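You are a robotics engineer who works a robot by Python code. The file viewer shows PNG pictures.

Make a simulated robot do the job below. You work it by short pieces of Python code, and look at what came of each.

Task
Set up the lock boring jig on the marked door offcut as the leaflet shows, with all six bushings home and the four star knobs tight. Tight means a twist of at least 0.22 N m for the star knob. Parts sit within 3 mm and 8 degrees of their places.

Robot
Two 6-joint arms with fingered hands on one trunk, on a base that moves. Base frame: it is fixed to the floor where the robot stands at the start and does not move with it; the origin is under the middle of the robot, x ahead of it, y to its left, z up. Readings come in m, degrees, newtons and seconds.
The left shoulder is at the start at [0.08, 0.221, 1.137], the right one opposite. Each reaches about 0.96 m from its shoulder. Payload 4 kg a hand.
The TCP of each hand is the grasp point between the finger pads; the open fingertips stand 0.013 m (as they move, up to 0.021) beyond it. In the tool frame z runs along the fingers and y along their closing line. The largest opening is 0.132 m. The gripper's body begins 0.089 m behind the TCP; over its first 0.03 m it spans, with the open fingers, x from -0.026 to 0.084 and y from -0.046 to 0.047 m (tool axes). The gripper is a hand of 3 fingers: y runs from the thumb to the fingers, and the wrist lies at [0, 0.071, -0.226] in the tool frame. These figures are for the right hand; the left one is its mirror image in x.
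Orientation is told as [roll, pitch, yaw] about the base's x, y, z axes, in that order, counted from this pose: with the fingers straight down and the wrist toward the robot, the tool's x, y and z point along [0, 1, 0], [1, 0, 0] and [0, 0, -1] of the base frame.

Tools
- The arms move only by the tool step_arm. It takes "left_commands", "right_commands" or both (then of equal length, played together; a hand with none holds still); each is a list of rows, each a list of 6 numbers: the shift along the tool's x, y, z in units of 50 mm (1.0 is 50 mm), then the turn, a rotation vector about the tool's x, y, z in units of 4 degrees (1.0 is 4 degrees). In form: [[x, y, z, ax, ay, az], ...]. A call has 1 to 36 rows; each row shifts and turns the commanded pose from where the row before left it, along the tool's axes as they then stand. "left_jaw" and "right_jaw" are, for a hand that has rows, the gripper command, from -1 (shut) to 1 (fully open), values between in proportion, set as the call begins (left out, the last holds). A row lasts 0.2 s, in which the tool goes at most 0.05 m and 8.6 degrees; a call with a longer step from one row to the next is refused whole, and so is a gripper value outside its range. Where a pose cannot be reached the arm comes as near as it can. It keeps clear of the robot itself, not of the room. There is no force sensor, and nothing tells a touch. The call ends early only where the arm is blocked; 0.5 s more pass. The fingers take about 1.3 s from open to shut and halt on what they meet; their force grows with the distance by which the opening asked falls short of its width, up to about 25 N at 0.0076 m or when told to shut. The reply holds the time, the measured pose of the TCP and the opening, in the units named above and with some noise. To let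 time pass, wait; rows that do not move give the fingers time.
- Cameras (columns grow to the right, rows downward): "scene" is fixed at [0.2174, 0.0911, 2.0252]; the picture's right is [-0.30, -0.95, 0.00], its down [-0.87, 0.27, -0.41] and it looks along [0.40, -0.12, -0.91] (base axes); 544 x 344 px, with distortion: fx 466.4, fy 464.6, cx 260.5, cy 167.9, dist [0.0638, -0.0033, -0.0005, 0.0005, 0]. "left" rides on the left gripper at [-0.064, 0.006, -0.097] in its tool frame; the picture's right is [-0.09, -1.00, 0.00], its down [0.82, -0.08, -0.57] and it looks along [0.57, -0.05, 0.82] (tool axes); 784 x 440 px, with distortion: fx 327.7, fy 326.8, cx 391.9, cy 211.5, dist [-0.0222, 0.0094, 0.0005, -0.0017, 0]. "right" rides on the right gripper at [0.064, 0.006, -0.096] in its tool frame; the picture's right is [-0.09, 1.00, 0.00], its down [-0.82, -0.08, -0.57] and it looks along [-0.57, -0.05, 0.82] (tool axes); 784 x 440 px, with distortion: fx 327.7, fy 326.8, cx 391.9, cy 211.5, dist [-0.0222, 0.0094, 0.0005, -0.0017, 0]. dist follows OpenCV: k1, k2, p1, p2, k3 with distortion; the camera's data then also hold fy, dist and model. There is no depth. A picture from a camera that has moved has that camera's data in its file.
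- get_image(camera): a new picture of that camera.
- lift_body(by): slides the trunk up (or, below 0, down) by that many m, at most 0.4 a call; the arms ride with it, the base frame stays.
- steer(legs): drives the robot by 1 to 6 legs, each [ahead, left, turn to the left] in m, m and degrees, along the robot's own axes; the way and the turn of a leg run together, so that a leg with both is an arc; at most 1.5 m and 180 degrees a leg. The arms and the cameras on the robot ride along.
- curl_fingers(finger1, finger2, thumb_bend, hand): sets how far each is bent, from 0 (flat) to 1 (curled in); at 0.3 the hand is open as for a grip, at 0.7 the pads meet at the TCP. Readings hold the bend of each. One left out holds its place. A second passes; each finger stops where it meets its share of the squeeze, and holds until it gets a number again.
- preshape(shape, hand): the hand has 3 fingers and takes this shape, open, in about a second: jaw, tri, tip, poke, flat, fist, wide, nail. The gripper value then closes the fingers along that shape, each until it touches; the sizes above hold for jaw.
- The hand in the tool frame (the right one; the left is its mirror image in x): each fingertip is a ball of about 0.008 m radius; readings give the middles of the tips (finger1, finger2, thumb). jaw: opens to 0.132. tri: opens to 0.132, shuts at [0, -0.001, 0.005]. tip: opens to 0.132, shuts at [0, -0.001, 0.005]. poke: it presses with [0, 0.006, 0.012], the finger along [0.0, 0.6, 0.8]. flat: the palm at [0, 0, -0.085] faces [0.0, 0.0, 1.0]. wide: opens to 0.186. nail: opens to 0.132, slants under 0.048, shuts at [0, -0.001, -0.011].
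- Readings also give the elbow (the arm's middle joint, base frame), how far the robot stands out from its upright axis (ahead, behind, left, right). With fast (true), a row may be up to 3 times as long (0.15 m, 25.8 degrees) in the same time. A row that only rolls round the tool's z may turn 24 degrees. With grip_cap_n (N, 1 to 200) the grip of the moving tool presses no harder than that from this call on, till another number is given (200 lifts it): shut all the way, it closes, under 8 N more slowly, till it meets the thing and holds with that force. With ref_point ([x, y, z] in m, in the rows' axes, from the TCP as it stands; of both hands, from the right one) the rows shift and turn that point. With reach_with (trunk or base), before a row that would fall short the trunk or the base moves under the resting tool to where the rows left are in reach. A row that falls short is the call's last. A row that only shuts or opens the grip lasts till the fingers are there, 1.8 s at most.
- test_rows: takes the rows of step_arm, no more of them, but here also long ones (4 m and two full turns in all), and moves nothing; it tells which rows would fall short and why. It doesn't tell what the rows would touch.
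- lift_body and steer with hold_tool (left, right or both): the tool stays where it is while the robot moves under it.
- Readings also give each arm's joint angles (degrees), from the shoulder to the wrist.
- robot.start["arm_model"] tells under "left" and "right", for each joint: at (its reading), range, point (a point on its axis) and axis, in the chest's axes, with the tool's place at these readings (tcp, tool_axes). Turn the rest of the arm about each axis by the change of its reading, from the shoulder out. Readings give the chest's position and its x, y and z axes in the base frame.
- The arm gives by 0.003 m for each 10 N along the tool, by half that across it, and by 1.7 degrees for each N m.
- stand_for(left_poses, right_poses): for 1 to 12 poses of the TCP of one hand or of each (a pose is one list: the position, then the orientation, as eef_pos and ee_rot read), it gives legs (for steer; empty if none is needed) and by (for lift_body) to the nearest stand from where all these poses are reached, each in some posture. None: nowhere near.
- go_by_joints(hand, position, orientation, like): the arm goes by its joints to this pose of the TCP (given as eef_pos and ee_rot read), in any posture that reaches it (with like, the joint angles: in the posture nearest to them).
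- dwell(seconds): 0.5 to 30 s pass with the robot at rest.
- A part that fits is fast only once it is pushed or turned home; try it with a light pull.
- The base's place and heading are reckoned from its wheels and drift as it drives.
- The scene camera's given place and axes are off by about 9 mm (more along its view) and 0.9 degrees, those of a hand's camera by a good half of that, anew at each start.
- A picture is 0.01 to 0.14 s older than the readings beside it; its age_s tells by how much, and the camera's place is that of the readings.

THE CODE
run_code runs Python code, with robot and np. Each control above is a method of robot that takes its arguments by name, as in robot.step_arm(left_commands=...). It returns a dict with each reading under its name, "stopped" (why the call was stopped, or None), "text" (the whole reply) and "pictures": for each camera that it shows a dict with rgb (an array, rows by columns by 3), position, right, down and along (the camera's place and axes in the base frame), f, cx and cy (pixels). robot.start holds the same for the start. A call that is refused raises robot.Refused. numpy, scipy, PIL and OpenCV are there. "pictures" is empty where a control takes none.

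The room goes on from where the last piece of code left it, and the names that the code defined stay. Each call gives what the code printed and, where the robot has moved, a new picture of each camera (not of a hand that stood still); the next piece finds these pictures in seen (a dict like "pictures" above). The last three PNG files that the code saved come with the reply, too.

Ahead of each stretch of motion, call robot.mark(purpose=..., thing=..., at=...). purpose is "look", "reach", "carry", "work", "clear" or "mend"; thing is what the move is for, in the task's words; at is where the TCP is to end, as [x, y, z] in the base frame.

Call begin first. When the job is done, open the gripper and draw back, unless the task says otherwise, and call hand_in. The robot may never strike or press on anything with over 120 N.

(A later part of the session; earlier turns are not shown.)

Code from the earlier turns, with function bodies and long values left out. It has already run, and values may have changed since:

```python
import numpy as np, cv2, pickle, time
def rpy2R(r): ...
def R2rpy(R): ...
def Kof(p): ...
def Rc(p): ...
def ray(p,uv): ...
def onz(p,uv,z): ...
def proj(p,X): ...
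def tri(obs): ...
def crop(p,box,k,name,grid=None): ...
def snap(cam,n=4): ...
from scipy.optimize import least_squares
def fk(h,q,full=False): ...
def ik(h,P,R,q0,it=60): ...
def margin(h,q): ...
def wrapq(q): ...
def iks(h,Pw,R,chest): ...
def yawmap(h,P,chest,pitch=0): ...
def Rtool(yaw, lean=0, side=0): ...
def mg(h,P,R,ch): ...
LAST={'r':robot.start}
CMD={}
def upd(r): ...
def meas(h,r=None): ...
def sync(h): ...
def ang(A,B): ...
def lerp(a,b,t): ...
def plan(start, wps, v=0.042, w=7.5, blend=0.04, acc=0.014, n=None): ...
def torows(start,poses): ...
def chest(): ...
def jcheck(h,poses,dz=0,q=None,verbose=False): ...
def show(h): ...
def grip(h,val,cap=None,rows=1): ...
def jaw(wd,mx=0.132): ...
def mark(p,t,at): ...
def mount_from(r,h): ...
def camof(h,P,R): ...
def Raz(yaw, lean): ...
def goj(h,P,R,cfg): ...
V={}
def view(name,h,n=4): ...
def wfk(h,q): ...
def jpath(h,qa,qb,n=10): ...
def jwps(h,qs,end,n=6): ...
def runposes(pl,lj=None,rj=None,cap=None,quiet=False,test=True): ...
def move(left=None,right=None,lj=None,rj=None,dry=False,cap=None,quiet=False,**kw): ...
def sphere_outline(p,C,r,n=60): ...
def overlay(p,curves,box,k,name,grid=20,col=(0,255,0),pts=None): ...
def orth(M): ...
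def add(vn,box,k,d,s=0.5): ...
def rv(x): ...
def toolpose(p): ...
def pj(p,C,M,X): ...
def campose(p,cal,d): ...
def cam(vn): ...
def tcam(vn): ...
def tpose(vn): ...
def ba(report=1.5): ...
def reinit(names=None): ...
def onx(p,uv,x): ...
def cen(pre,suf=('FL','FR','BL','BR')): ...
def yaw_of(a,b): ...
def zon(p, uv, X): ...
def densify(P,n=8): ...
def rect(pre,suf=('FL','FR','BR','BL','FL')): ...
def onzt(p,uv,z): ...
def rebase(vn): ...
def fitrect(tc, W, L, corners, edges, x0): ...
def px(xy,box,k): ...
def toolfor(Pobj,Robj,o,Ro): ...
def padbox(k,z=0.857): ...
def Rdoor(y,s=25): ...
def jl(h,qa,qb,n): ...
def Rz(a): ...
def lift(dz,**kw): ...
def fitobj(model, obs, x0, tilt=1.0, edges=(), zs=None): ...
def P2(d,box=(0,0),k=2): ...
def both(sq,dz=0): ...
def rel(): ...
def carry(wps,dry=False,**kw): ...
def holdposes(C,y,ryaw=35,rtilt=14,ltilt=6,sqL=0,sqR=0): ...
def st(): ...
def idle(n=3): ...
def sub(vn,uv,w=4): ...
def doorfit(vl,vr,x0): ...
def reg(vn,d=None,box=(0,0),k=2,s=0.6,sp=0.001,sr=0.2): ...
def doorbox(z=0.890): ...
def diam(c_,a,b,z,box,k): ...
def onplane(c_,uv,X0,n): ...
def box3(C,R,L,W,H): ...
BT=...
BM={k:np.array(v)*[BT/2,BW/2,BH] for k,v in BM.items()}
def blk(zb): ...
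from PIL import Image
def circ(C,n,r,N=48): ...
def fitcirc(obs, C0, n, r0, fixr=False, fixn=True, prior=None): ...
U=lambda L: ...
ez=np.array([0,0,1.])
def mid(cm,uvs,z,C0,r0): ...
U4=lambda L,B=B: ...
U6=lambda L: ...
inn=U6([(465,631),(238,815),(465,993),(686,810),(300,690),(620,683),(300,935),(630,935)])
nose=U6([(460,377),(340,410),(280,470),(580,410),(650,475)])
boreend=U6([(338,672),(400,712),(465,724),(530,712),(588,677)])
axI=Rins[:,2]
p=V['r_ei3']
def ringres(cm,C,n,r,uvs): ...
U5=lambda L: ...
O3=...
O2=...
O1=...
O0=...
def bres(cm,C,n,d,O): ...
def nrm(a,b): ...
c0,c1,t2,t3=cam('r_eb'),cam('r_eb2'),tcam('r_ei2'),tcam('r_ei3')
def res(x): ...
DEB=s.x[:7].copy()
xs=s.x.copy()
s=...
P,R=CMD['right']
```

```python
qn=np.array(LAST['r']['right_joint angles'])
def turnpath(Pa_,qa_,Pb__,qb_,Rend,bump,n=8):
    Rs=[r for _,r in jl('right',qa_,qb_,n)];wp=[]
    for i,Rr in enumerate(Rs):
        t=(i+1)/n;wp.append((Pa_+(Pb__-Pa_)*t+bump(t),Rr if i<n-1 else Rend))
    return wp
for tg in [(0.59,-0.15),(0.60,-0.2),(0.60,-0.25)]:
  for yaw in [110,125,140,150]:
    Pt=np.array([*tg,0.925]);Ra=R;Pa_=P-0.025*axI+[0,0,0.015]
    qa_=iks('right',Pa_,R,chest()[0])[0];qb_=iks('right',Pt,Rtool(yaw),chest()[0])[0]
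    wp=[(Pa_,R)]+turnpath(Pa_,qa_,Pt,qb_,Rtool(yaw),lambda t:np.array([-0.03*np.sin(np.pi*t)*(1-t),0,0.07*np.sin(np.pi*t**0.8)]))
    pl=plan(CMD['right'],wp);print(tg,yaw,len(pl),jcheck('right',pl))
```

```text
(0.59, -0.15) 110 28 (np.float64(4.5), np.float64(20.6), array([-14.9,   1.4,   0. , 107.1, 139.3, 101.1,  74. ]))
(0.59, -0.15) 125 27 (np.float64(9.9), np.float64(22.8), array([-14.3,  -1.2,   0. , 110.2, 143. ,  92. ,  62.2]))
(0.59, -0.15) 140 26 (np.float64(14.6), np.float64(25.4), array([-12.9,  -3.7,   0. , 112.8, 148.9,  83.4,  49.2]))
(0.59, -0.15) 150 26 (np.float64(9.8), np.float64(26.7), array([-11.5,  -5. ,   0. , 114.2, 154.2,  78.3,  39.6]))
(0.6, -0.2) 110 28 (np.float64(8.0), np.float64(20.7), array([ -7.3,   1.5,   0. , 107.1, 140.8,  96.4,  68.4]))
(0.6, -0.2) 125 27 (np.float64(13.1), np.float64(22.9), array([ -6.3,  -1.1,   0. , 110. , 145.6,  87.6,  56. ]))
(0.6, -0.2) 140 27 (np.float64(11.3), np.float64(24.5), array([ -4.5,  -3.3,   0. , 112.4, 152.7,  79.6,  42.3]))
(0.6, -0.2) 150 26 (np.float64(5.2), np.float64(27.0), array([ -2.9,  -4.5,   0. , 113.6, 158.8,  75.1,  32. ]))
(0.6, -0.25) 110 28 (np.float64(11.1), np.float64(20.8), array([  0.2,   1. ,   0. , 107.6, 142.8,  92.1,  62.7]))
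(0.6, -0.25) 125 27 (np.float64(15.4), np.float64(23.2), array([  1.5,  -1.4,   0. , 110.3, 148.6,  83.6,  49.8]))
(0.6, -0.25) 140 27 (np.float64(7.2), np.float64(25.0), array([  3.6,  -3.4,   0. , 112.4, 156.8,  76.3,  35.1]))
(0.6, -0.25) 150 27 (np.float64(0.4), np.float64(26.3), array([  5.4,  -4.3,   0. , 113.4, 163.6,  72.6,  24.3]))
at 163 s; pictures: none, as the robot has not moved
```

```python
rebase('r_ei3');P,R=CMD['right']
Rd=Rtool(130);Pt=np.array([0.60,-0.2,0.925]);Pa_=P-0.025*axI+[0,0,0.012]
qa_=iks('right',Pa_,R,chest()[0])[0];qb_=iks('right',Pt,Rd,chest()[0])[0]
wp=[(P-0.012*axI,R,0.012),(Pa_,R)]+turnpath(Pa_,qa_,Pt,qb_,Rd,lambda t:np.array([-0.03*np.sin(np.pi*t)*(1-t),0,0.065*np.sin(np.pi*t**0.8)]))+[(Pt-[0,0,0.016],Rd,0.01)]
pl=plan(CMD['right'],wp)
def clear(pl,h='right',step=2):
    sx=1 if h=='right' else -1
    for Pp,Rr in pl[::step]+[pl[-1]]:
        pts=np.array([[0.02,.06,-.05],[-0.02,.06,-.05],[0,-.06,-.05],[0,0,.015],[.09*sx,0,-.09],[0,.071,-.226]])@Rr.T+Pp
        i=pts[:,2].argmin();print(Pp.round(3),Rr[:,2].round(2),'lowest',i,pts[i].round(3),'maxx',pts[:,0].max().round(3))
clear(pl);move(right=wp,dry=True)
```

```text
[ 0.498 -0.109  0.875] [ 1.   -0.05 -0.  ] lowest 1 [ 0.445 -0.167  0.855] maxx 0.513
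[ 0.484 -0.112  0.9  ] [ 0.99 -0.12  0.05] lowest 1 [ 0.429 -0.163  0.872] maxx 0.499
[ 0.487 -0.119  0.925] [ 0.95 -0.28  0.14] lowest 5 [ 0.256 -0.121  0.874] maxx 0.501
[ 0.492 -0.126  0.942] [ 0.87 -0.46  0.18] lowest 5 [ 0.271 -0.081  0.87 ] maxx 0.505
[ 0.499 -0.134  0.955] [ 0.77 -0.62  0.16] lowest 5 [ 0.297 -0.04   0.875] maxx 0.511
[ 0.508 -0.141  0.963] [ 0.64 -0.76  0.08] lowest 5 [ 0.331 -0.002  0.892] maxx 0.517
[ 0.519 -0.149  0.967] [ 0.51 -0.86 -0.06] lowest 1 [ 0.478 -0.111  0.909] maxx 0.526
[ 0.531 -0.157  0.968] [ 0.38 -0.9  -0.23] lowest 1 [ 0.498 -0.101  0.919] maxx 0.541
[ 0.544 -0.164  0.965] [ 0.26 -0.86 -0.44] lowest 1 [ 0.518 -0.096  0.93 ] maxx 0.559
[ 0.557 -0.172  0.959] [ 0.18 -0.75 -0.64] lowest 1 [ 0.537 -0.096  0.942] maxx 0.578
[ 0.571 -0.18   0.95 ] [ 0.11 -0.57 -0.81] lowest 3 [ 0.573 -0.189  0.938] maxx 0.595
[ 0.584 -0.188  0.94 ] [ 0.06 -0.35 -0.94] lowest 3 [ 0.585 -0.194  0.926] maxx 0.613
[ 0.595 -0.196  0.93 ] [ 0.02 -0.12 -0.99] lowest 3 [ 0.595 -0.198  0.915] maxx 0.63
[ 0.6   -0.2    0.917] [ 0.  0. -1.] lowest 3 [ 0.6   -0.2    0.902] maxx 0.639
[ 0.6   -0.2    0.909] [ 0.  0. -1.] lowest 3 [ 0.6   -0.2    0.894] maxx 0.639
right rows 28 margin,step,q (np.float64(13.4), np.float64(23.1), array([ -5.8,  -2.4,   0. , 108.7, 147.5,  82.5,  53.1]))
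every row is in reach
right fingertips at the last pose, as now bent (base frame): [[0.581, -0.196, 0.904], [0.597, -0.178, 0.904], [0.613, -0.216, 0.905]]
at 163 s; pictures: scene
```

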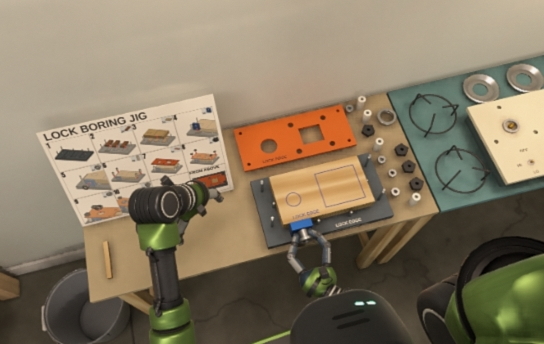

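```python
mark('mend','edge bushing',[0.6,-0.2,0.905])
move(right=wp)
p=view('r_ed','right')
Image.fromarray(p['rgb']).resize((1568,880),Image.LANCZOS).save('a.png')
```

```text
right t 169.5 P [ 0.6004 -0.2016  0.9077] rpy [-0.2, 0.1, 129.7] w 0.0252 err mm [ 0.4 -1.6 -1.3] deg [ 0.1 -0.2 -0.3] q [-5.5, -3.1, 0.0, 109.5, 147.6, 82.1, 53.2] chest [0.1213, 0.0403, 1.4514]
at 170 s; pictures: scene, right, a.png
```

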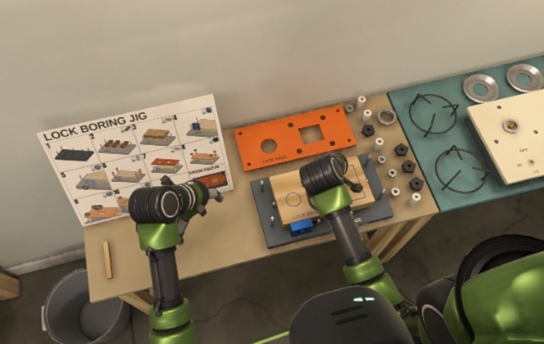

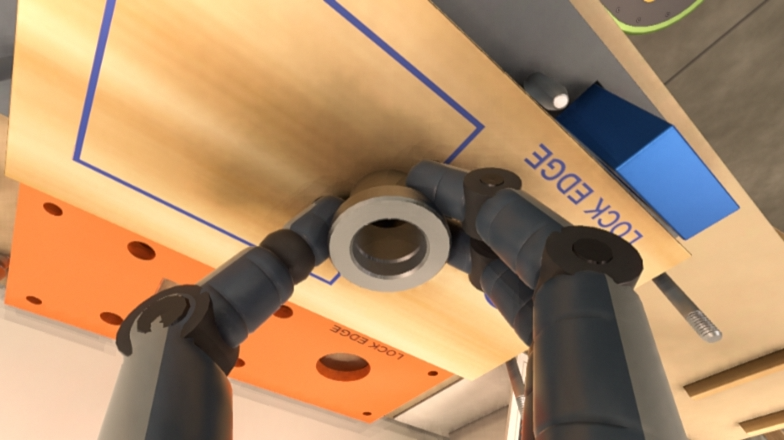

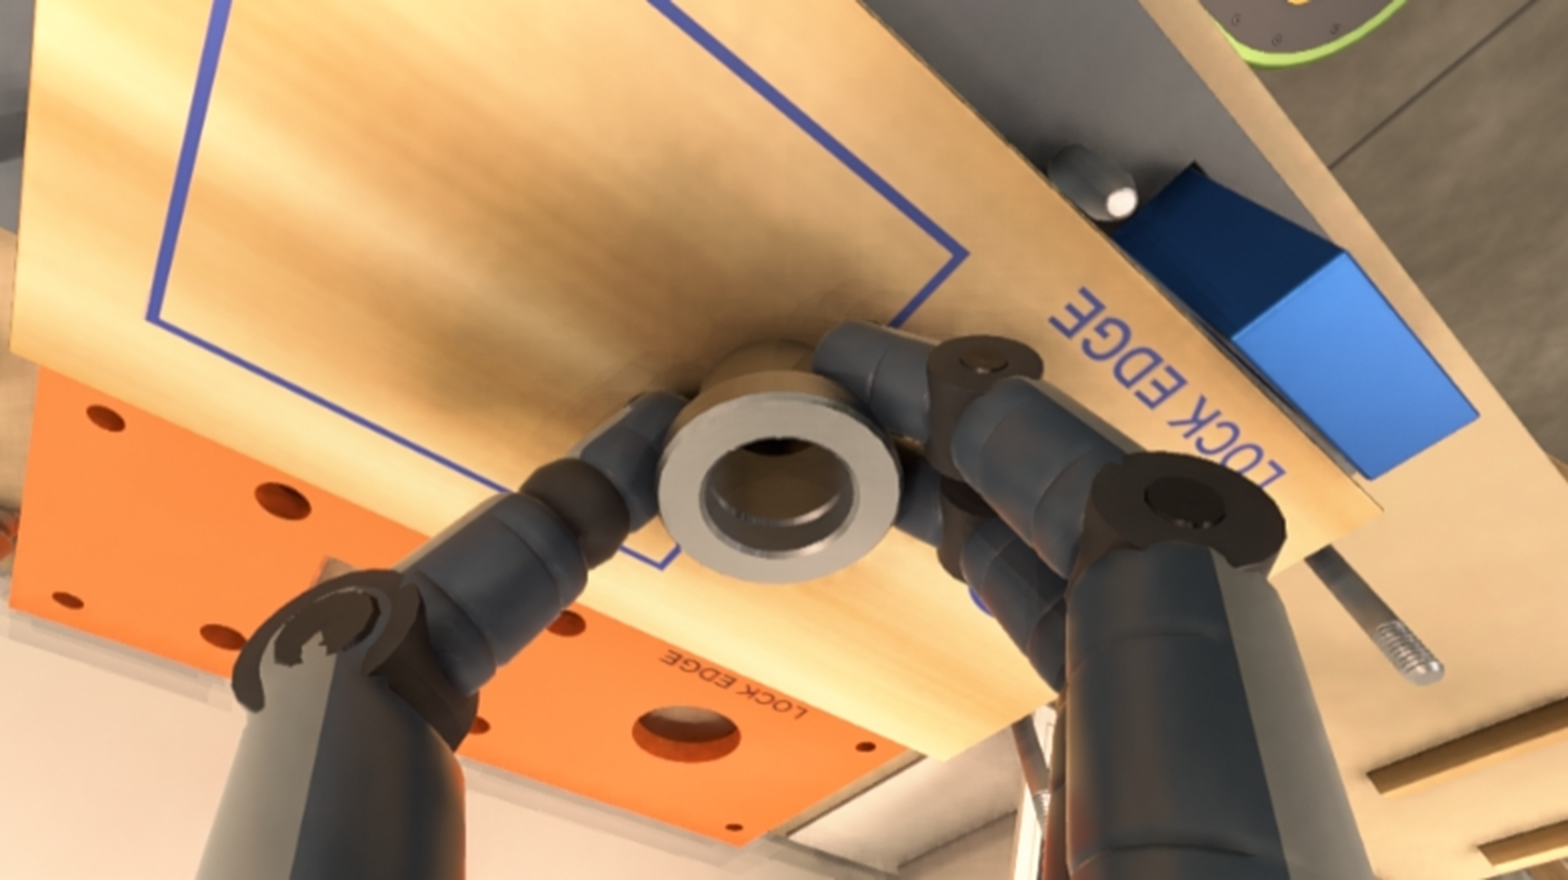

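```python
P,R=CMD['right']
move(right=[(P-[0,0,0.0033],R,0.004)],quiet=True)
grip('right',jaw(0.052))
P,R=CMD['right']
move(right=[(P+[0,0,0.0175]-0.0015*R[:,0]+0.0015*R[:,1],R,0.012)])
p=view('r_ed2','right')
crop(p,(260,100,520,320),4,'a.png',20)
```

```text
grip right 0.052 [0.54, 0.54, 0.54] [[0.0118, 0.0345, 0.0055], [-0.0125, 0.0345, 0.0052], [-0.0004, -0.0349, 0.0039]]
right t 172.5 P [ 0.5999 -0.1991  0.9221] rpy [-0.2, 0.2, 129.7] w 0.052 err mm [-0.3 -1.2 -1.1] deg [-0.  -0.3 -0.3] q [-5.8, -2.7, 0.0, 111.5, 147.6, 84.3, 52.2] chest [0.1212, 0.0404, 1.4514]
at 173 s; pictures: scene, right, a.png
```

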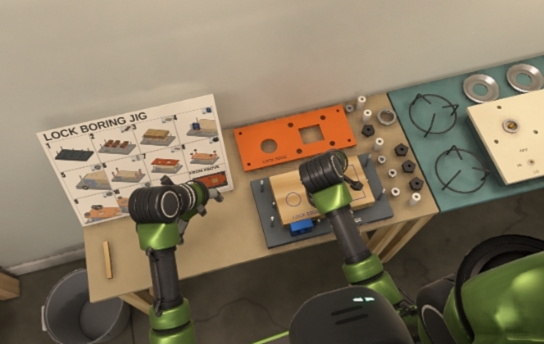

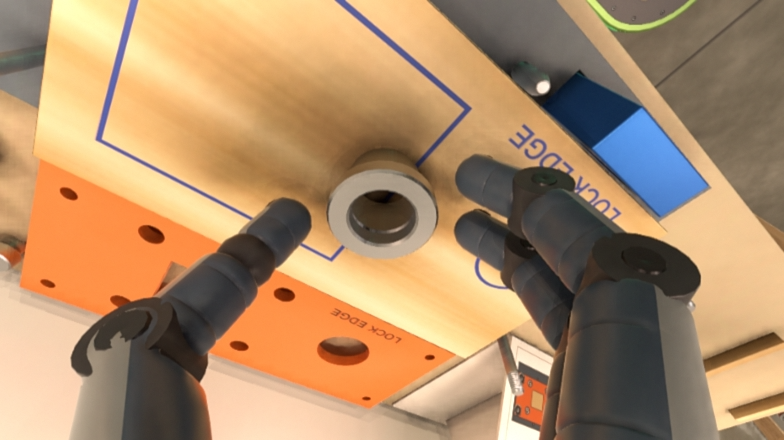

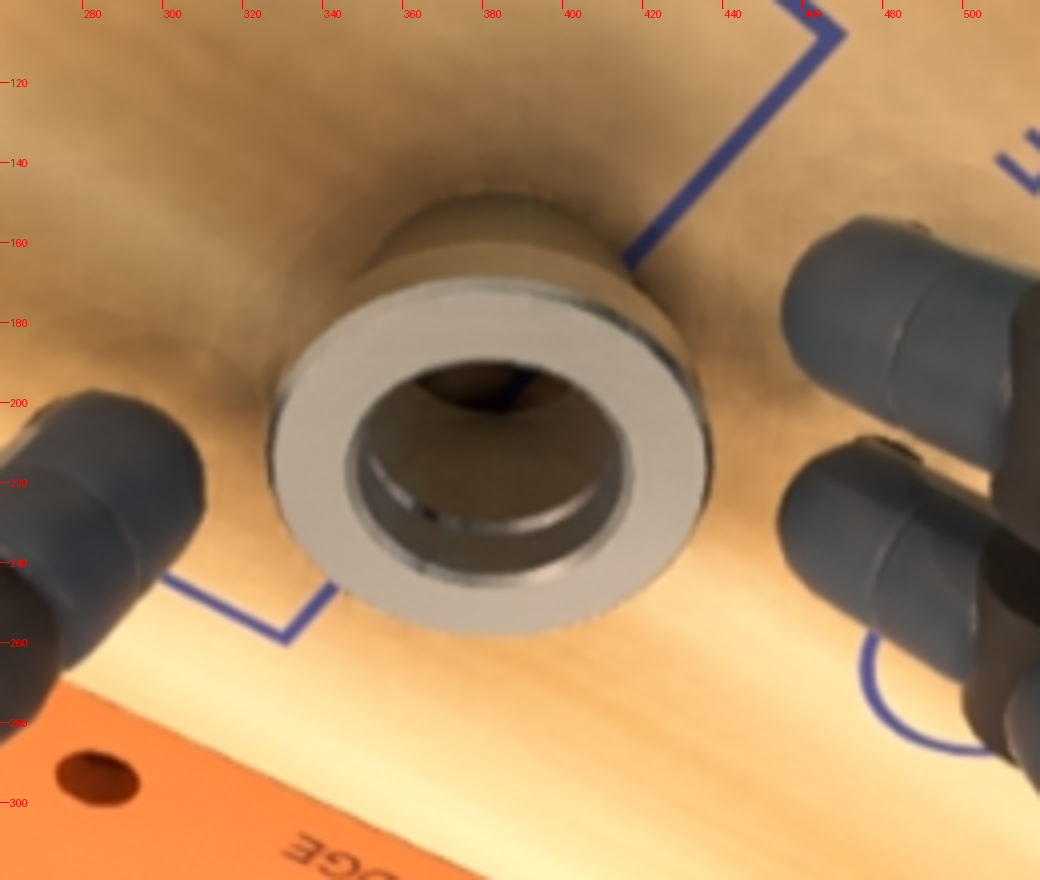

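```python
def fitb(vn,O,d,x0=(0,0,0),tilt=2.0,n0=None):
    tc=tcam(vn)
    a0=np.zeros(2) if n0 is None else np.array(n0[:2])/n0[2]
    s=least_squares(lambda x:np.r_[bres(tc,x[:3],nrm(*x[3:]),d,O),(x[3:]-a0)/np.radians(tilt)*0.4],np.r_[x0,a0],x_scale=1e-3)
    n=nrm(*s.x[3:]);print(vn,'top in tool',(s.x[:3]*1000).round(1),'tilt',np.degrees(s.x[3:]).round(1),'nose',((s.x[:3]+d[0]*n)*1000).round(1),'rms',s.fun.std().round(2));return s.x[:3],n
O={'in':U4([(490,358),(345,470),(490,588),(634,468),(385,392),(590,388),(390,556),(595,553)]),'out':U4([(490,290),(274,465),(490,636),(706,465),(345,588),(640,583)]),'fb':U4([(490,241)]),'nose':U4([(490,192),(410,212),(570,212)]),'bend':U4([(412,377),(450,402),(495,412),(540,402),(573,381)])}
Ct,nt=fitb('r_ed2',O,DEB,tilt=0.3)
```

```text
r_ed2 top in tool [-1.2  0.9  2.1] tilt [ 0.4 -0.4] nose [-0.9  0.7 30.3] rms 0.41
at 173 s; pictures: none, as the robot has not moved
```

```python
grip('right',-1,22)
P,R=CMD['right']
Rins=Rz(-2.9)@Rtool(270,90);axI=Rins[:,2]
Rtl=Rz(-2.9)@Rtool(270,95)
hC=np.array([0.5240,-0.1117,0.8737])
oE=np.array([-0.001,0.0025,0.030])
Ppre=hC-0.010*axI+[0,0,0.0015]-Rtl@oE
Pa_=P+[0,0,0.012];Pb_=Ppre-0.012*axI+[0,0,0.014]
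qa_=iks('right',Pa_,R,chest()[0])[0];qb_=iks('right',Pb_,Rtl,chest()[0])[0]
wp=[(Pa_,R,0.012)]+turnpath(Pa_,qa_,Pb_,qb_,Rtl,lambda t:np.array([-0.035*np.sin(np.pi*t)*t,0,0.07*np.sin(np.pi*(1-(1-t)**0.8))]))+[(Ppre-0.006*axI,Rtl,0.012),(Ppre,Rtl,0.006)]
pl=plan(CMD['right'],wp)
for Pp,Rr in pl[::2]: print((Pp+Rr@oE).round(3),end=' ')
print();clear(pl,step=3);move(right=wp,dry=True)
```

```text
grip right 0.0316 [0.61, 0.6, 0.61] [[0.0117, 0.023, 0.005], [-0.0115, 0.0249, 0.0051], [0.0005, -0.0239, 0.0043]]
[ 0.599 -0.195  0.903] [ 0.591 -0.195  0.913] [ 0.579 -0.194  0.926] [ 0.565 -0.192  0.939] [ 0.552 -0.189  0.952] [ 0.539 -0.185  0.962] [ 0.528 -0.179  0.97 ] [ 0.52  -0.171  0.972] [ 0.513 -0.161  0.97 ] [ 0.508 -0.15   0.962] [ 0.505 -0.138  0.947] [ 0.503 -0.126  0.925] [ 0.502 -0.114  0.898] [ 0.508 -0.111  0.876] 
[ 0.6   -0.198  0.933] [ 0. -0. -1.] lowest 3 [ 0.6   -0.198  0.918] maxx 0.639
[ 0.585 -0.188  0.949] [ 0.03 -0.28 -0.96] lowest 3 [ 0.585 -0.192  0.934] maxx 0.618
[ 0.563 -0.176  0.964] [ 0.08 -0.61 -0.79] lowest 3 [ 0.564 -0.185  0.952] maxx 0.591
[ 0.54  -0.164  0.975] [ 0.18 -0.84 -0.51] lowest 1 [ 0.514 -0.093  0.947] maxx 0.564
[ 0.518 -0.152  0.979] [ 0.35 -0.91 -0.21] lowest 1 [ 0.482 -0.1    0.93 ] maxx 0.535
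[ 0.5   -0.141  0.974] [ 0.56 -0.83  0.03] lowest 5 [0.335 0.019 0.914] maxx 0.508
[ 0.486 -0.13   0.959] [ 0.76 -0.63  0.17] lowest 5 [ 0.283 -0.036  0.881] maxx 0.498
[ 0.477 -0.119  0.934] [ 0.91 -0.37  0.19] lowest 5 [ 0.25  -0.1    0.869] maxx 0.491
[ 0.473 -0.109  0.895] [ 0.99 -0.1   0.11] lowest 5 [ 0.243 -0.156  0.867] maxx 0.488
[ 0.484 -0.107  0.874] [ 0.99 -0.05  0.09] lowest 1 [ 0.433 -0.165  0.849] maxx 0.499
[ 0.484 -0.107  0.874] [ 0.99 -0.05  0.09] lowest 1 [ 0.433 -0.165  0.849] maxx 0.499
right rows 28 margin,step,q (np.float64(13.3), np.float64(22.7), array([-14.2, -32. ,   0. ,  79.4, -30.3,  50.8, 108.6]))
every row is in reach
right fingertips at the last pose, as now bent (base frame): [[0.488, -0.131, 0.885], [0.49, -0.133, 0.861], [0.491, -0.084, 0.873]]
at 174 s; pictures: scene, right
```

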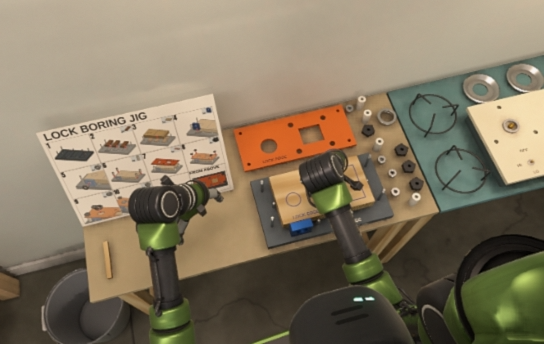

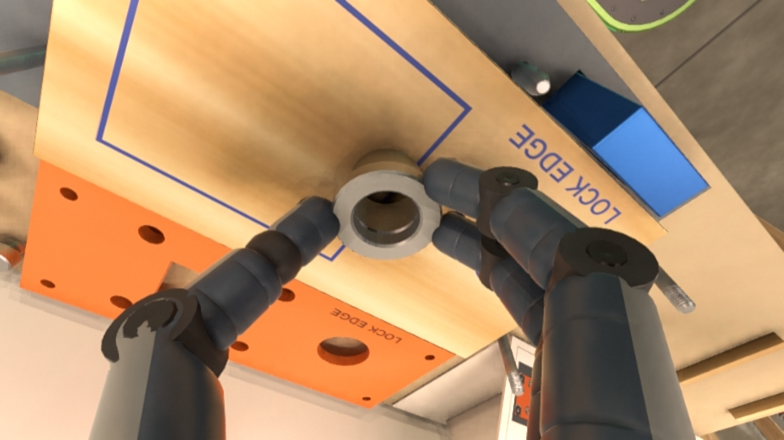

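```python
mark('carry','edge bushing',Ppre)
move(right=wp)
p=view('r_ej','right')
crop(p,(300,105,480,285),6,'a.png',10)
```

```text
right t 180.1 P [ 0.4852 -0.1084  0.874 ] rpy [94.9, -0.1, -93.2] w 0.0306 err mm [ 1.  -1.2  0.4] deg [-0.1  0.1 -0.3] q [-14.3, -32.0, 0.0, 79.6, -29.9, 50.5, 108.4] chest [0.1187, 0.0396, 1.4505]
at 180 s; pictures: scene, right, a.png
```

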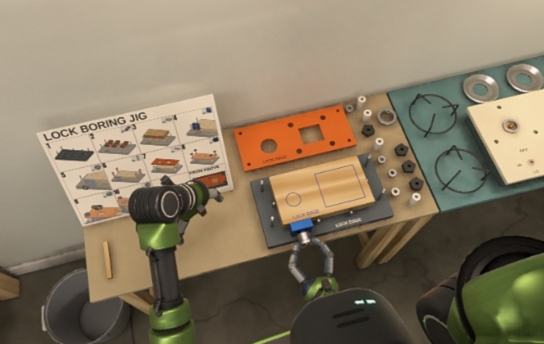

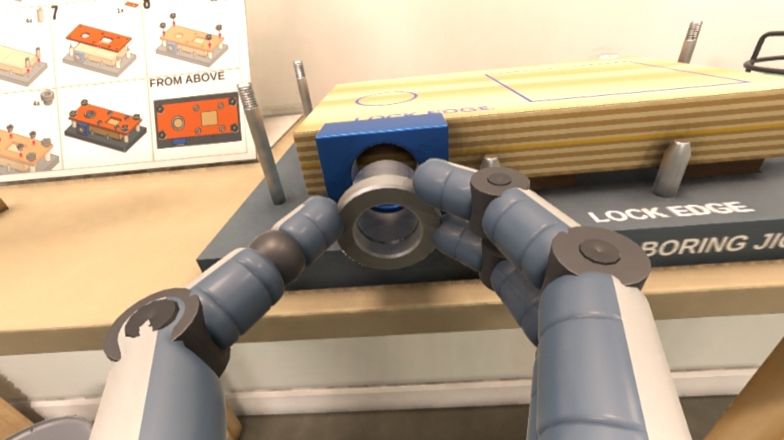

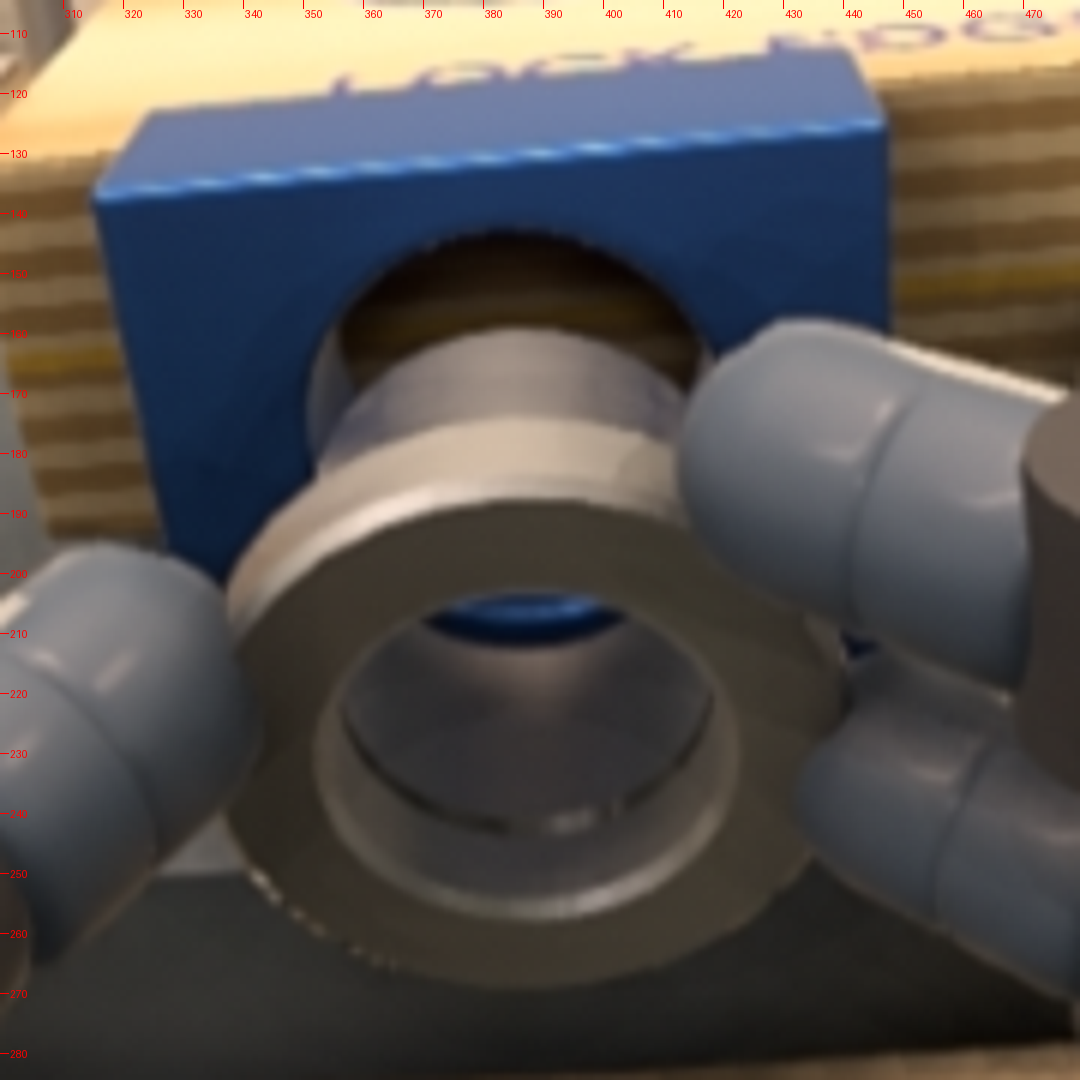

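```python
print(LAST['r']['right_fingertips'])
def fithole(vn,ob_,hv,Rw):
    tc=tcam(vn);Rbt=V[vn]['meas'][1].T@Rw
    def rb(x):
        Rr=rv(x[3:6])@Rbt;r=[]
        for k_ in ob_: r+=list(np.ravel(proj(tc,x[:3]+Rr@(BM[k_]*[1,0.0556/0.0552,1])))-ob_[k_])
        r+=ringres(tc,x[:3]+Rr@np.array([-BT/2,0,x[6]]),Rr[:,0],x[7],hv)
        return np.r_[r,x[3:6]/np.radians(1.0)*0.5,(x[6]+0.021)/0.0005]
    s=least_squares(rb,[0.021,0,0.04,0,0,0,-0.021,0.016],x_scale=1e-3);Rr=rv(s.x[3:6])@Rbt;H=s.x[:3]+Rr@np.array([-BT/2,0,s.x[6]])
    print(vn,'hole in tool',(H*1000).round(1),'r',(s.x[7]*1000).round(2),np.degrees(s.x[3:6]).round(1),np.abs(s.fun).max().round(1));return H,Rr
Ub=lambda L:[px(u,(300,105),6) for u in L]
O={'in':Ub([(525,590),(312,755),(525,920),(742,745),(380,640),(670,632),(380,868),(680,862)]),'out':Ub([(525,499),(525,990),(330,560),(670,525),(300,915),(760,905),(228,810)]),'fb':Ub([(525,416),(400,435),(640,432)]),'nose':Ub([(525,326),(420,350),(345,415),(625,350),(680,395)]),'bend':Ub([(424,620),(470,640),(522,648),(575,640),(625,617)])}
Ct,nt=fitb('r_ej',O,DEB,tilt=10)
H,Rr=fithole('r_ej',dict(zip(['FL','FR','BL','BR'],Ub([(91,192),(887,119),(150,113),(846,45)]))),Ub([(510,228),(400,258),(330,330),(306,410),(620,252),(690,315),(520,613)]),Rz(-2.9))
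print('nose rel hole (block axes: x in, y left, z up)',(Rr.T@(Ct+DEB[0]*nt-H)*1000).round(1),'axis',(Rr.T@nt).round(3))
```

```text
[[0.0125, 0.0199, 0.004], [-0.0115, 0.0249, 0.0051], [-0.0007, -0.022, 0.0033]]
r_ej top in tool [-6.5  2.4  1.4] tilt [ 0.9 -1.5] nose [-6.1  1.7 29.5] rms 0.39
r_ej hole in tool [-3.9  1.4 38.2] r 15.74 [-0.2 -0.2 -0.2] 0.4
nose rel hole (block axes: x in, y left, z up) [-8.4 -0.3 -3. ] axis [0.994 0.024 0.105]
at 180 s; pictures: none, as the robot has not moved
```

```python
P,R=CMD['right'];Rw=Rz(-2.9)
P1=P+Rw@np.array([0.0066,0.0003,0.0047])
move(right=[(P+Rw@np.array([0.003,0.0003,0.0047]),R,0.008),(P1,R,0.005)],blend=0.002,cap=15)
p=view('r_ej2','right',2)
crop(p,(300,105,480,285),6,'a.png',10);print(LAST['r']['right_fingertips'])
```

```text
right t 181.1 P [ 0.4918 -0.1076  0.8775] rpy [94.9, -0.1, -93.2] w 0.0306 err mm [ 1.  -0.4 -0.8] deg [-0.1  0.1 -0.3] q [-12.9, -31.8, 0.0, 80.6, -32.0, 50.0, 110.3] chest [0.119, 0.0394, 1.4505]
[[0.0125, 0.0199, 0.004], [-0.0115, 0.0249, 0.0051], [0.0001, -0.0223, 0.0034]]
at 181 s; pictures: scene, right, a.png
```

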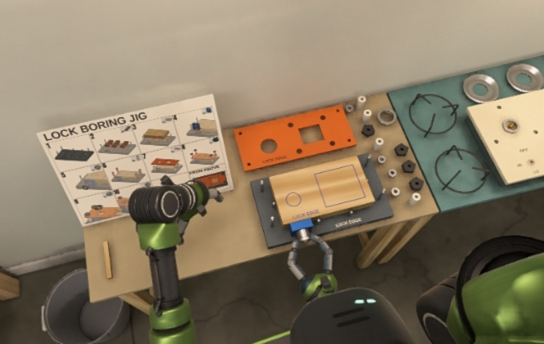

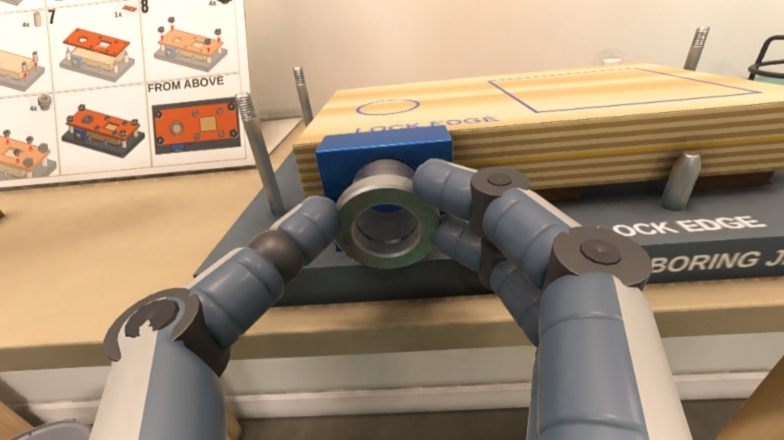

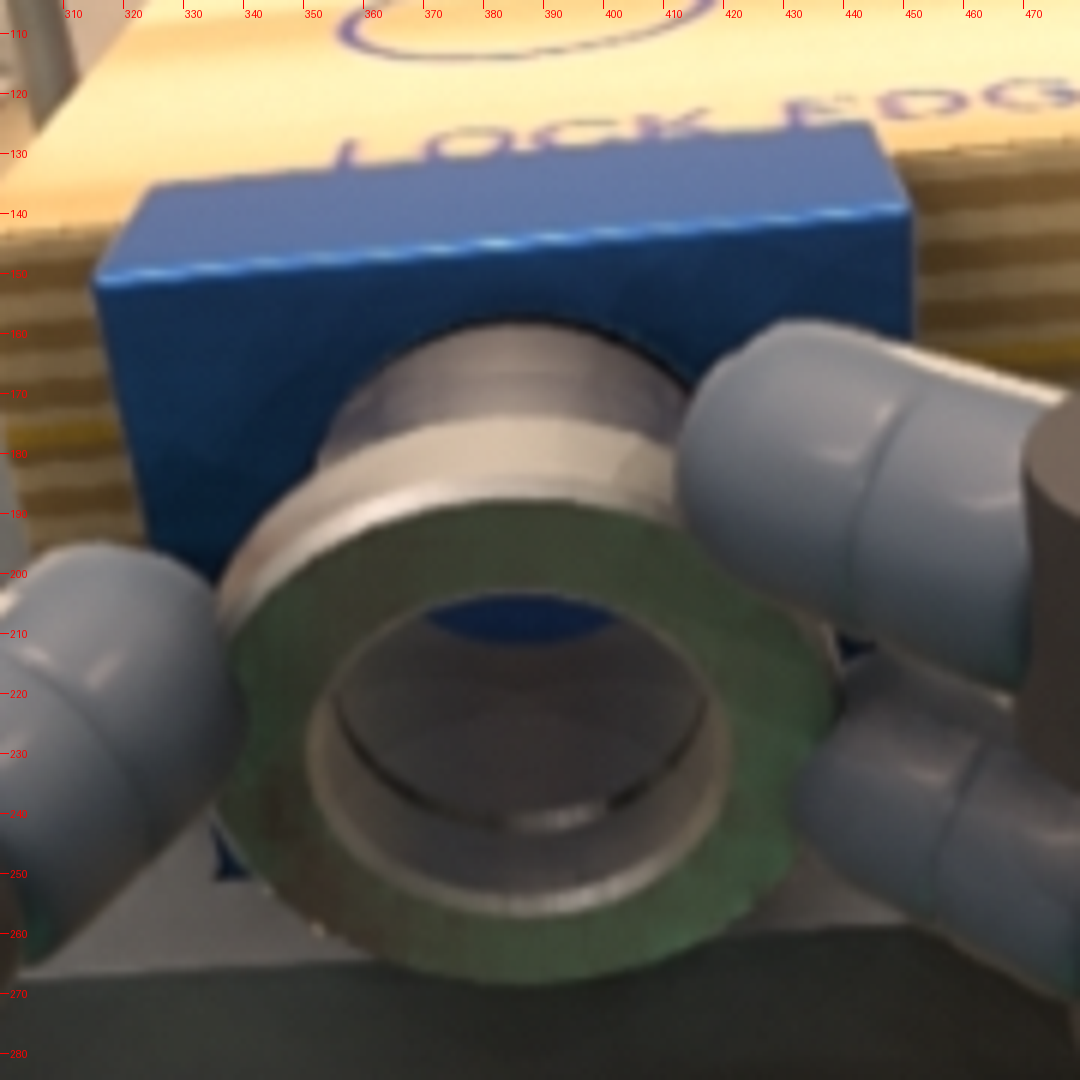

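```python
O={'in':Ub([(520,589),(305,755),(520,919),(735,745),(374,640),(664,632),(374,866),(674,861)]),'out':Ub([(520,498),(520,988),(325,560),(665,524),(294,913),(754,905),(221,810)]),'fb':Ub([(520,414),(395,434),(635,431)]),'nose':Ub([(520,323),(416,348),(340,415),(622,349),(678,395)]),'bend':Ub([(422,618),(466,638),(518,646),(571,638),(620,616)])}
Ct,nt=fitb('r_ej2',O,DEB,tilt=10)
H,Rr=fithole('r_ej2',dict(zip(['FL','FR','BL','BR'],Ub([(91,277),(912,203),(151,186),(869,119)]))),Ub([(525,312),(430,335),(620,330),(693,380)]),Rz(-2.9))
print('nose rel hole',(Rr.T@(Ct+DEB[0]*nt-H)*1000).round(1),'axis',(Rr.T@nt).round(3))
```

```text
r_ej2 top in tool [-6.4  2.1  1.3] tilt [ 1.1 -1.3] nose [-5.8  1.4 29.5] rms 0.41
r_ej2 hole in tool [-7.   2.1 30.7] r 15.75 [-0.2 -0.4 -0.2] 0.3
nose rel hole [-1.3  0.7  1.1] axis [0.994 0.02  0.112]
at 181 s; pictures: none, as the robot has not moved
```

```python
P,R=CMD['right']
mark('work','edge bushing',P+0.012*axI)
pl=[(P+Rw@np.array(d)/1000,R) for d in [(0.5,-0.5,-0.6),(1.2,-0.6,-1.2),(2.2,-0.6,-1.4),(3.3,-0.55,-1.3),(4.5,-0.5,-1.1)]]
runposes({'right':pl})
p=view('r_ej3','right',2)
crop(p,(300,105,480,285),6,'a.png',10);print(LAST['r']['right_fingertips'])
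```

```text
right t 182.4 P [ 0.496  -0.1073  0.8763] rpy [95.0, -0.1, -93.2] w 0.0307 err mm [ 0.7  0.6 -0.9] deg [-0.1  0.  -0.3] q [-12.1, -31.3, 0.0, 80.3, -33.1, 50.2, 111.1] chest [0.1189, 0.0396, 1.4505]
[[0.0125, 0.0199, 0.004], [-0.0115, 0.0249, 0.0051], [0.0001, -0.0223, 0.0034]]
at 182 s; pictures: scene, right, a.png
```

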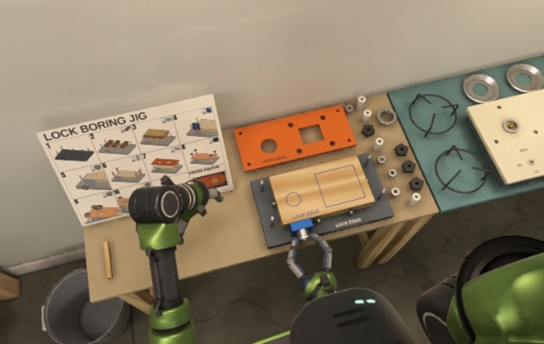

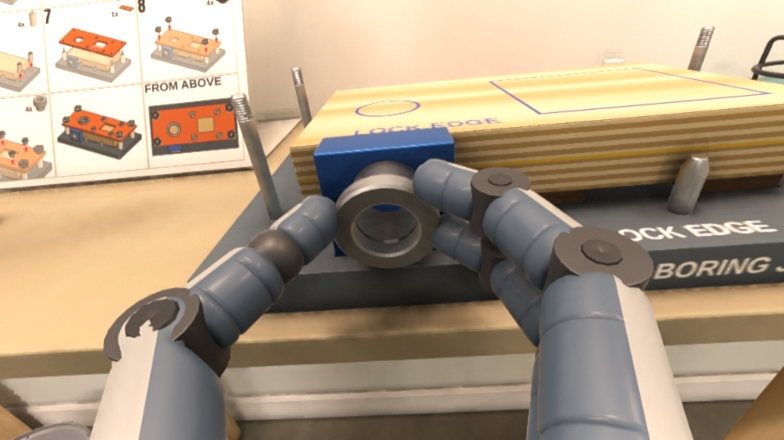

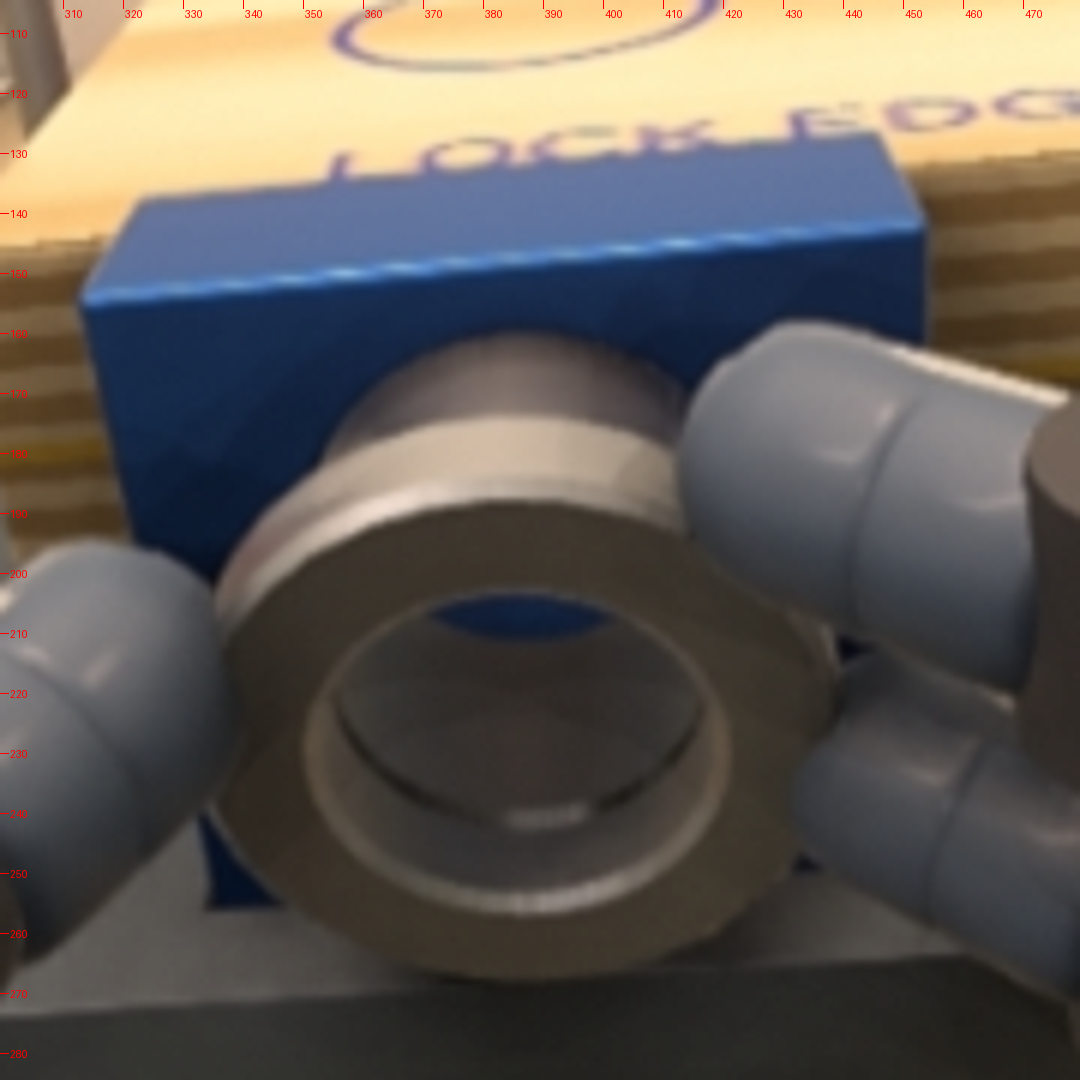

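```python
P,R=CMD['right'];piv=np.array([-0.006,0.0015,0.0265]);Q=P+R@piv
pl=[]
for a,d,u in [(2,0.5,0.1),(4,1.3,0.2),(6,2.5,0.3),(6.8,4.5,0.35),(6.8,7,0.35)]:
    Rn=Rz(-2.9-a*0.12)@Rtool(270,95-a);pl.append((Q+Rw@np.array([d,0,u])/1000-Rn@piv,Rn))
runposes({'right':pl})
p=view('r_ej4','right',2)
crop(p,(290,115,490,295),5,'a.png',10);print(LAST['r']['right_fingertips'])
```

```text
right t 183.7 P [ 0.5044 -0.1079  0.8803] rpy [88.5, 0.3, -93.8] w 0.0307 err mm [ 1.5  0.1 -0.4] deg [ 0.3 -0.3 -0.1] q [-13.2, -33.8, 0.0, 87.8, -36.6, 41.0, 120.0] chest [0.1189, 0.0394, 1.4505]
[[0.0125, 0.0199, 0.004], [-0.0115, 0.0249, 0.0051], [0.0001, -0.0223, 0.0034]]
at 184 s; pictures: scene, right, a.png
```

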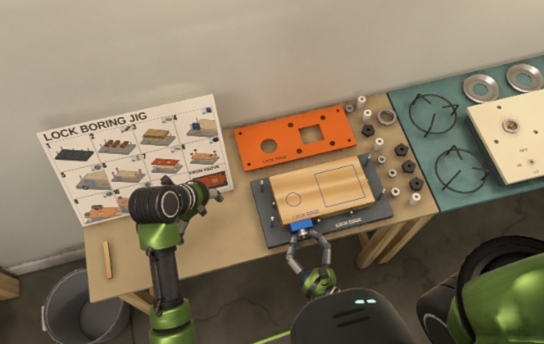

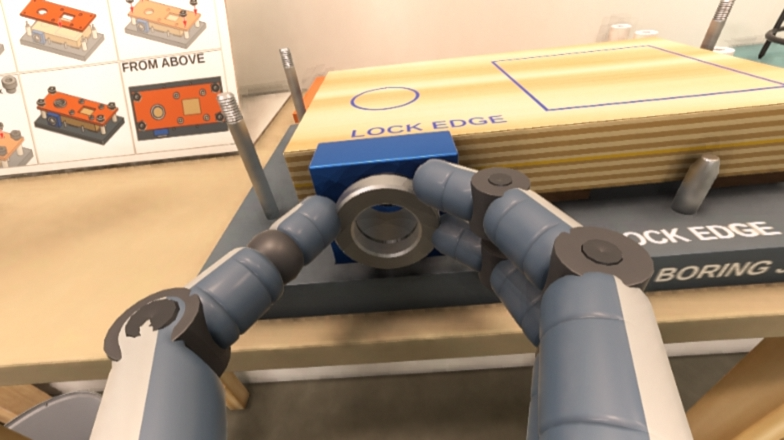

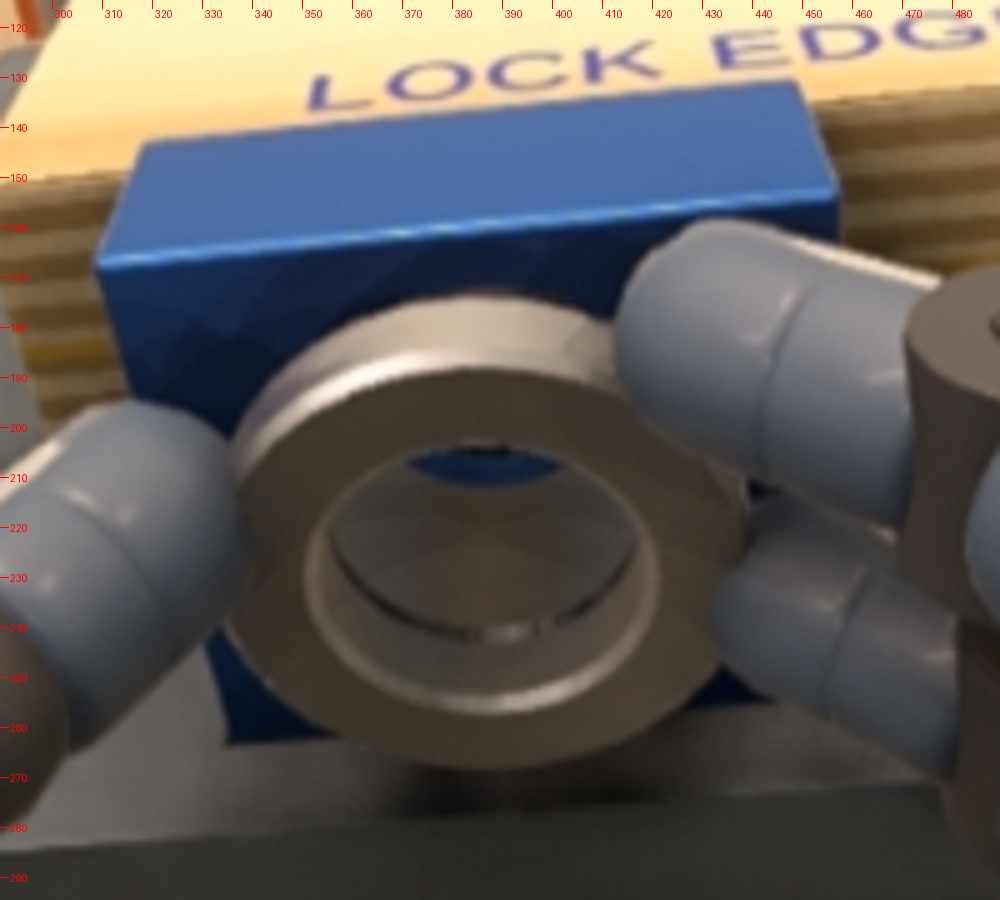

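```python
P,R=CMD['right']
move(right=[(P+Rw@np.array([0.0068,0,0]),R,0.003)])
p=view('r_ej5','right',2)
crop(p,(290,115,490,295),5,'a.png',10);print(LAST['r']['right_fingertips'])
```

```text
right t 184.6 P [ 0.5099 -0.1086  0.8801] rpy [88.6, 0.2, -93.7] w 0.0307 err mm [ 0.2 -0.3 -0.6] deg [ 0.2 -0.4  0. ] q [-11.7, -33.1, 0.0, 87.5, -39.0, 41.6, 122.0] chest [0.1179, 0.0405, 1.4515]
[[0.0125, 0.0199, 0.004], [-0.0115, 0.0249, 0.0051], [0.0001, -0.0223, 0.0034]]
at 185 s; pictures: scene, right, a.png
```

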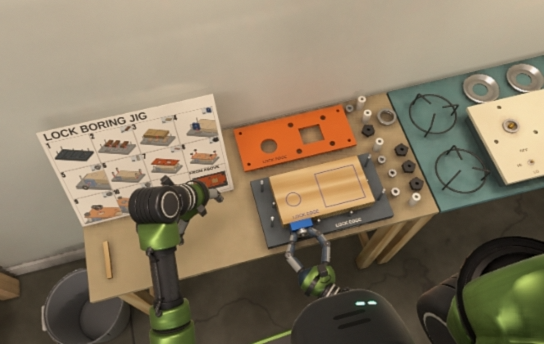

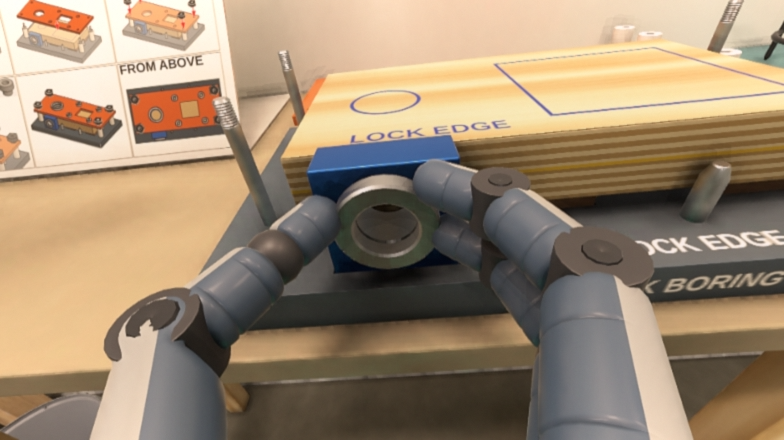

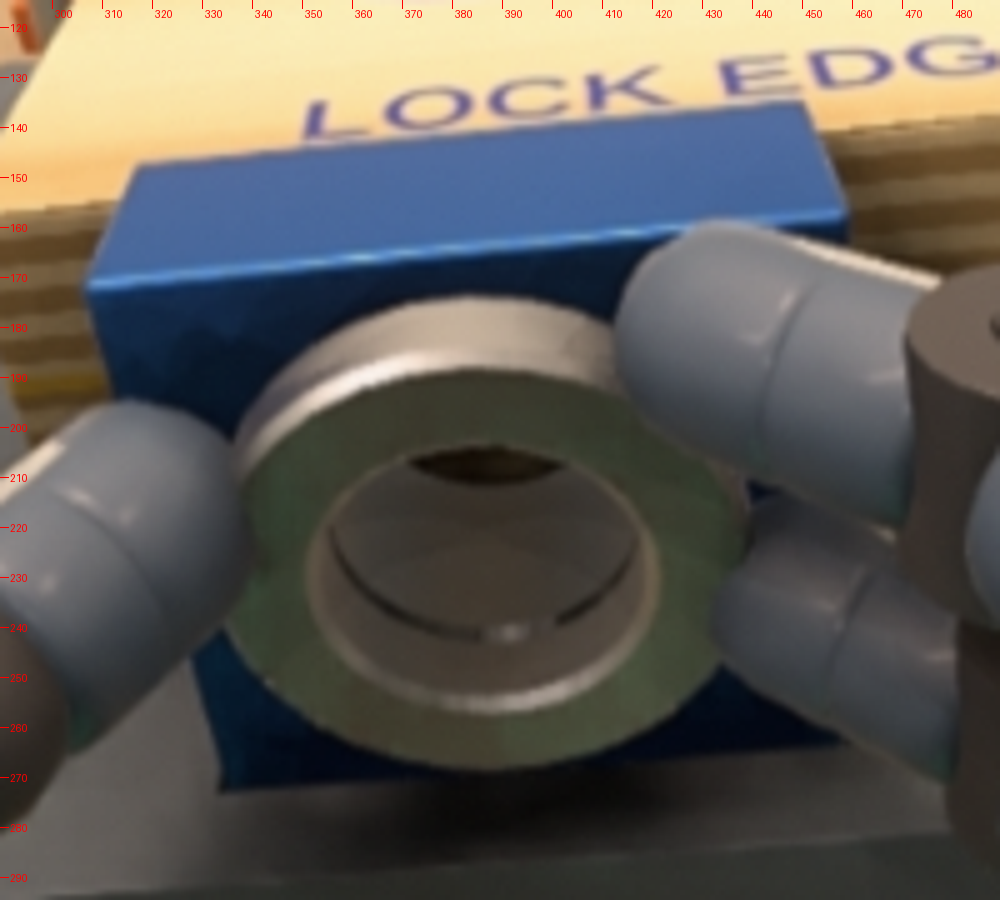

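```python
import cv2
Uc=lambda L:[px(u,(290,115),5) for u in L]
O={'in':Uc([(482,442),(305,580),(482,714),(661,572),(365,482),(600,477),(365,672),(610,665)]),'out':Uc([(482,367),(482,773),(320,420),(600,387),(295,710),(680,700)]),'fb':Uc([(482,295),(380,312),(580,309)]),'bend':Uc([(408,461),(445,478),(486,486),(530,479),(566,463)])}
Ct,nt=fitb('r_ej5',O,DEB,tilt=10)
H,Rr=fithole('r_ej5',dict(zip(['FL','FR','BL','BR'],Uc([(84,285),(850,210),(135,165),(804,99)]))),[],Rz(-2.9))
print('nose rel hole',(Rr.T@(Ct+DEB[0]*nt-H)*1000).round(1),'axis',(Rr.T@nt).round(3))
def shift(a,b,box):
    x0,y0,x1,y1=box;g=lambda p:cv2.cvtColor(np.asarray(p['rgb'],np.uint8),cv2.COLOR_RGB2GRAY).astype(np.float32)[y0:y1,x0:x1]
    try:
        cc,W=cv2.findTransformECC(g(a),g(b),np.eye(2,3,dtype=np.float32),cv2.MOTION_TRANSLATION,(3,100,1e-6),None,1);return W[:,2].round(2),round(cc,3)
    except Exception as e: return 'fail'
Sn=snap('scene',8)
for nm in ['S','S2']:
    print(nm,[shift(V[nm],Sn,b) for b in [(372,195,400,226),(246,172,262,215),(228,120,300,165)]])
SC={'a':Sn}
```

```text
r_ej5 top in tool [-6.4  2.   1.4] tilt [ 1.7 -0.7] nose [-5.6  1.7 29.5] rms 0.55
r_ej5 hole in tool [-7.   2.5 15.1] r 16.0 [-0.1 -1.2 -0.2] 0.6
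nose rel hole [14.4  0.7  1.4] axis [ 1.    -0.     0.026]
S [(array([ 1.04, -0.31], dtype=float32), 0.88), (array([ 0.53, -0.11], dtype=float32), 0.684), (array([-0.02, -0.03], dtype=float32), 0.991)]
S2 ['fail', 'fail', (array([-0.07,  0.36], dtype=float32), 0.299)]
at 185 s; pictures: none, as the robot has not moved
```

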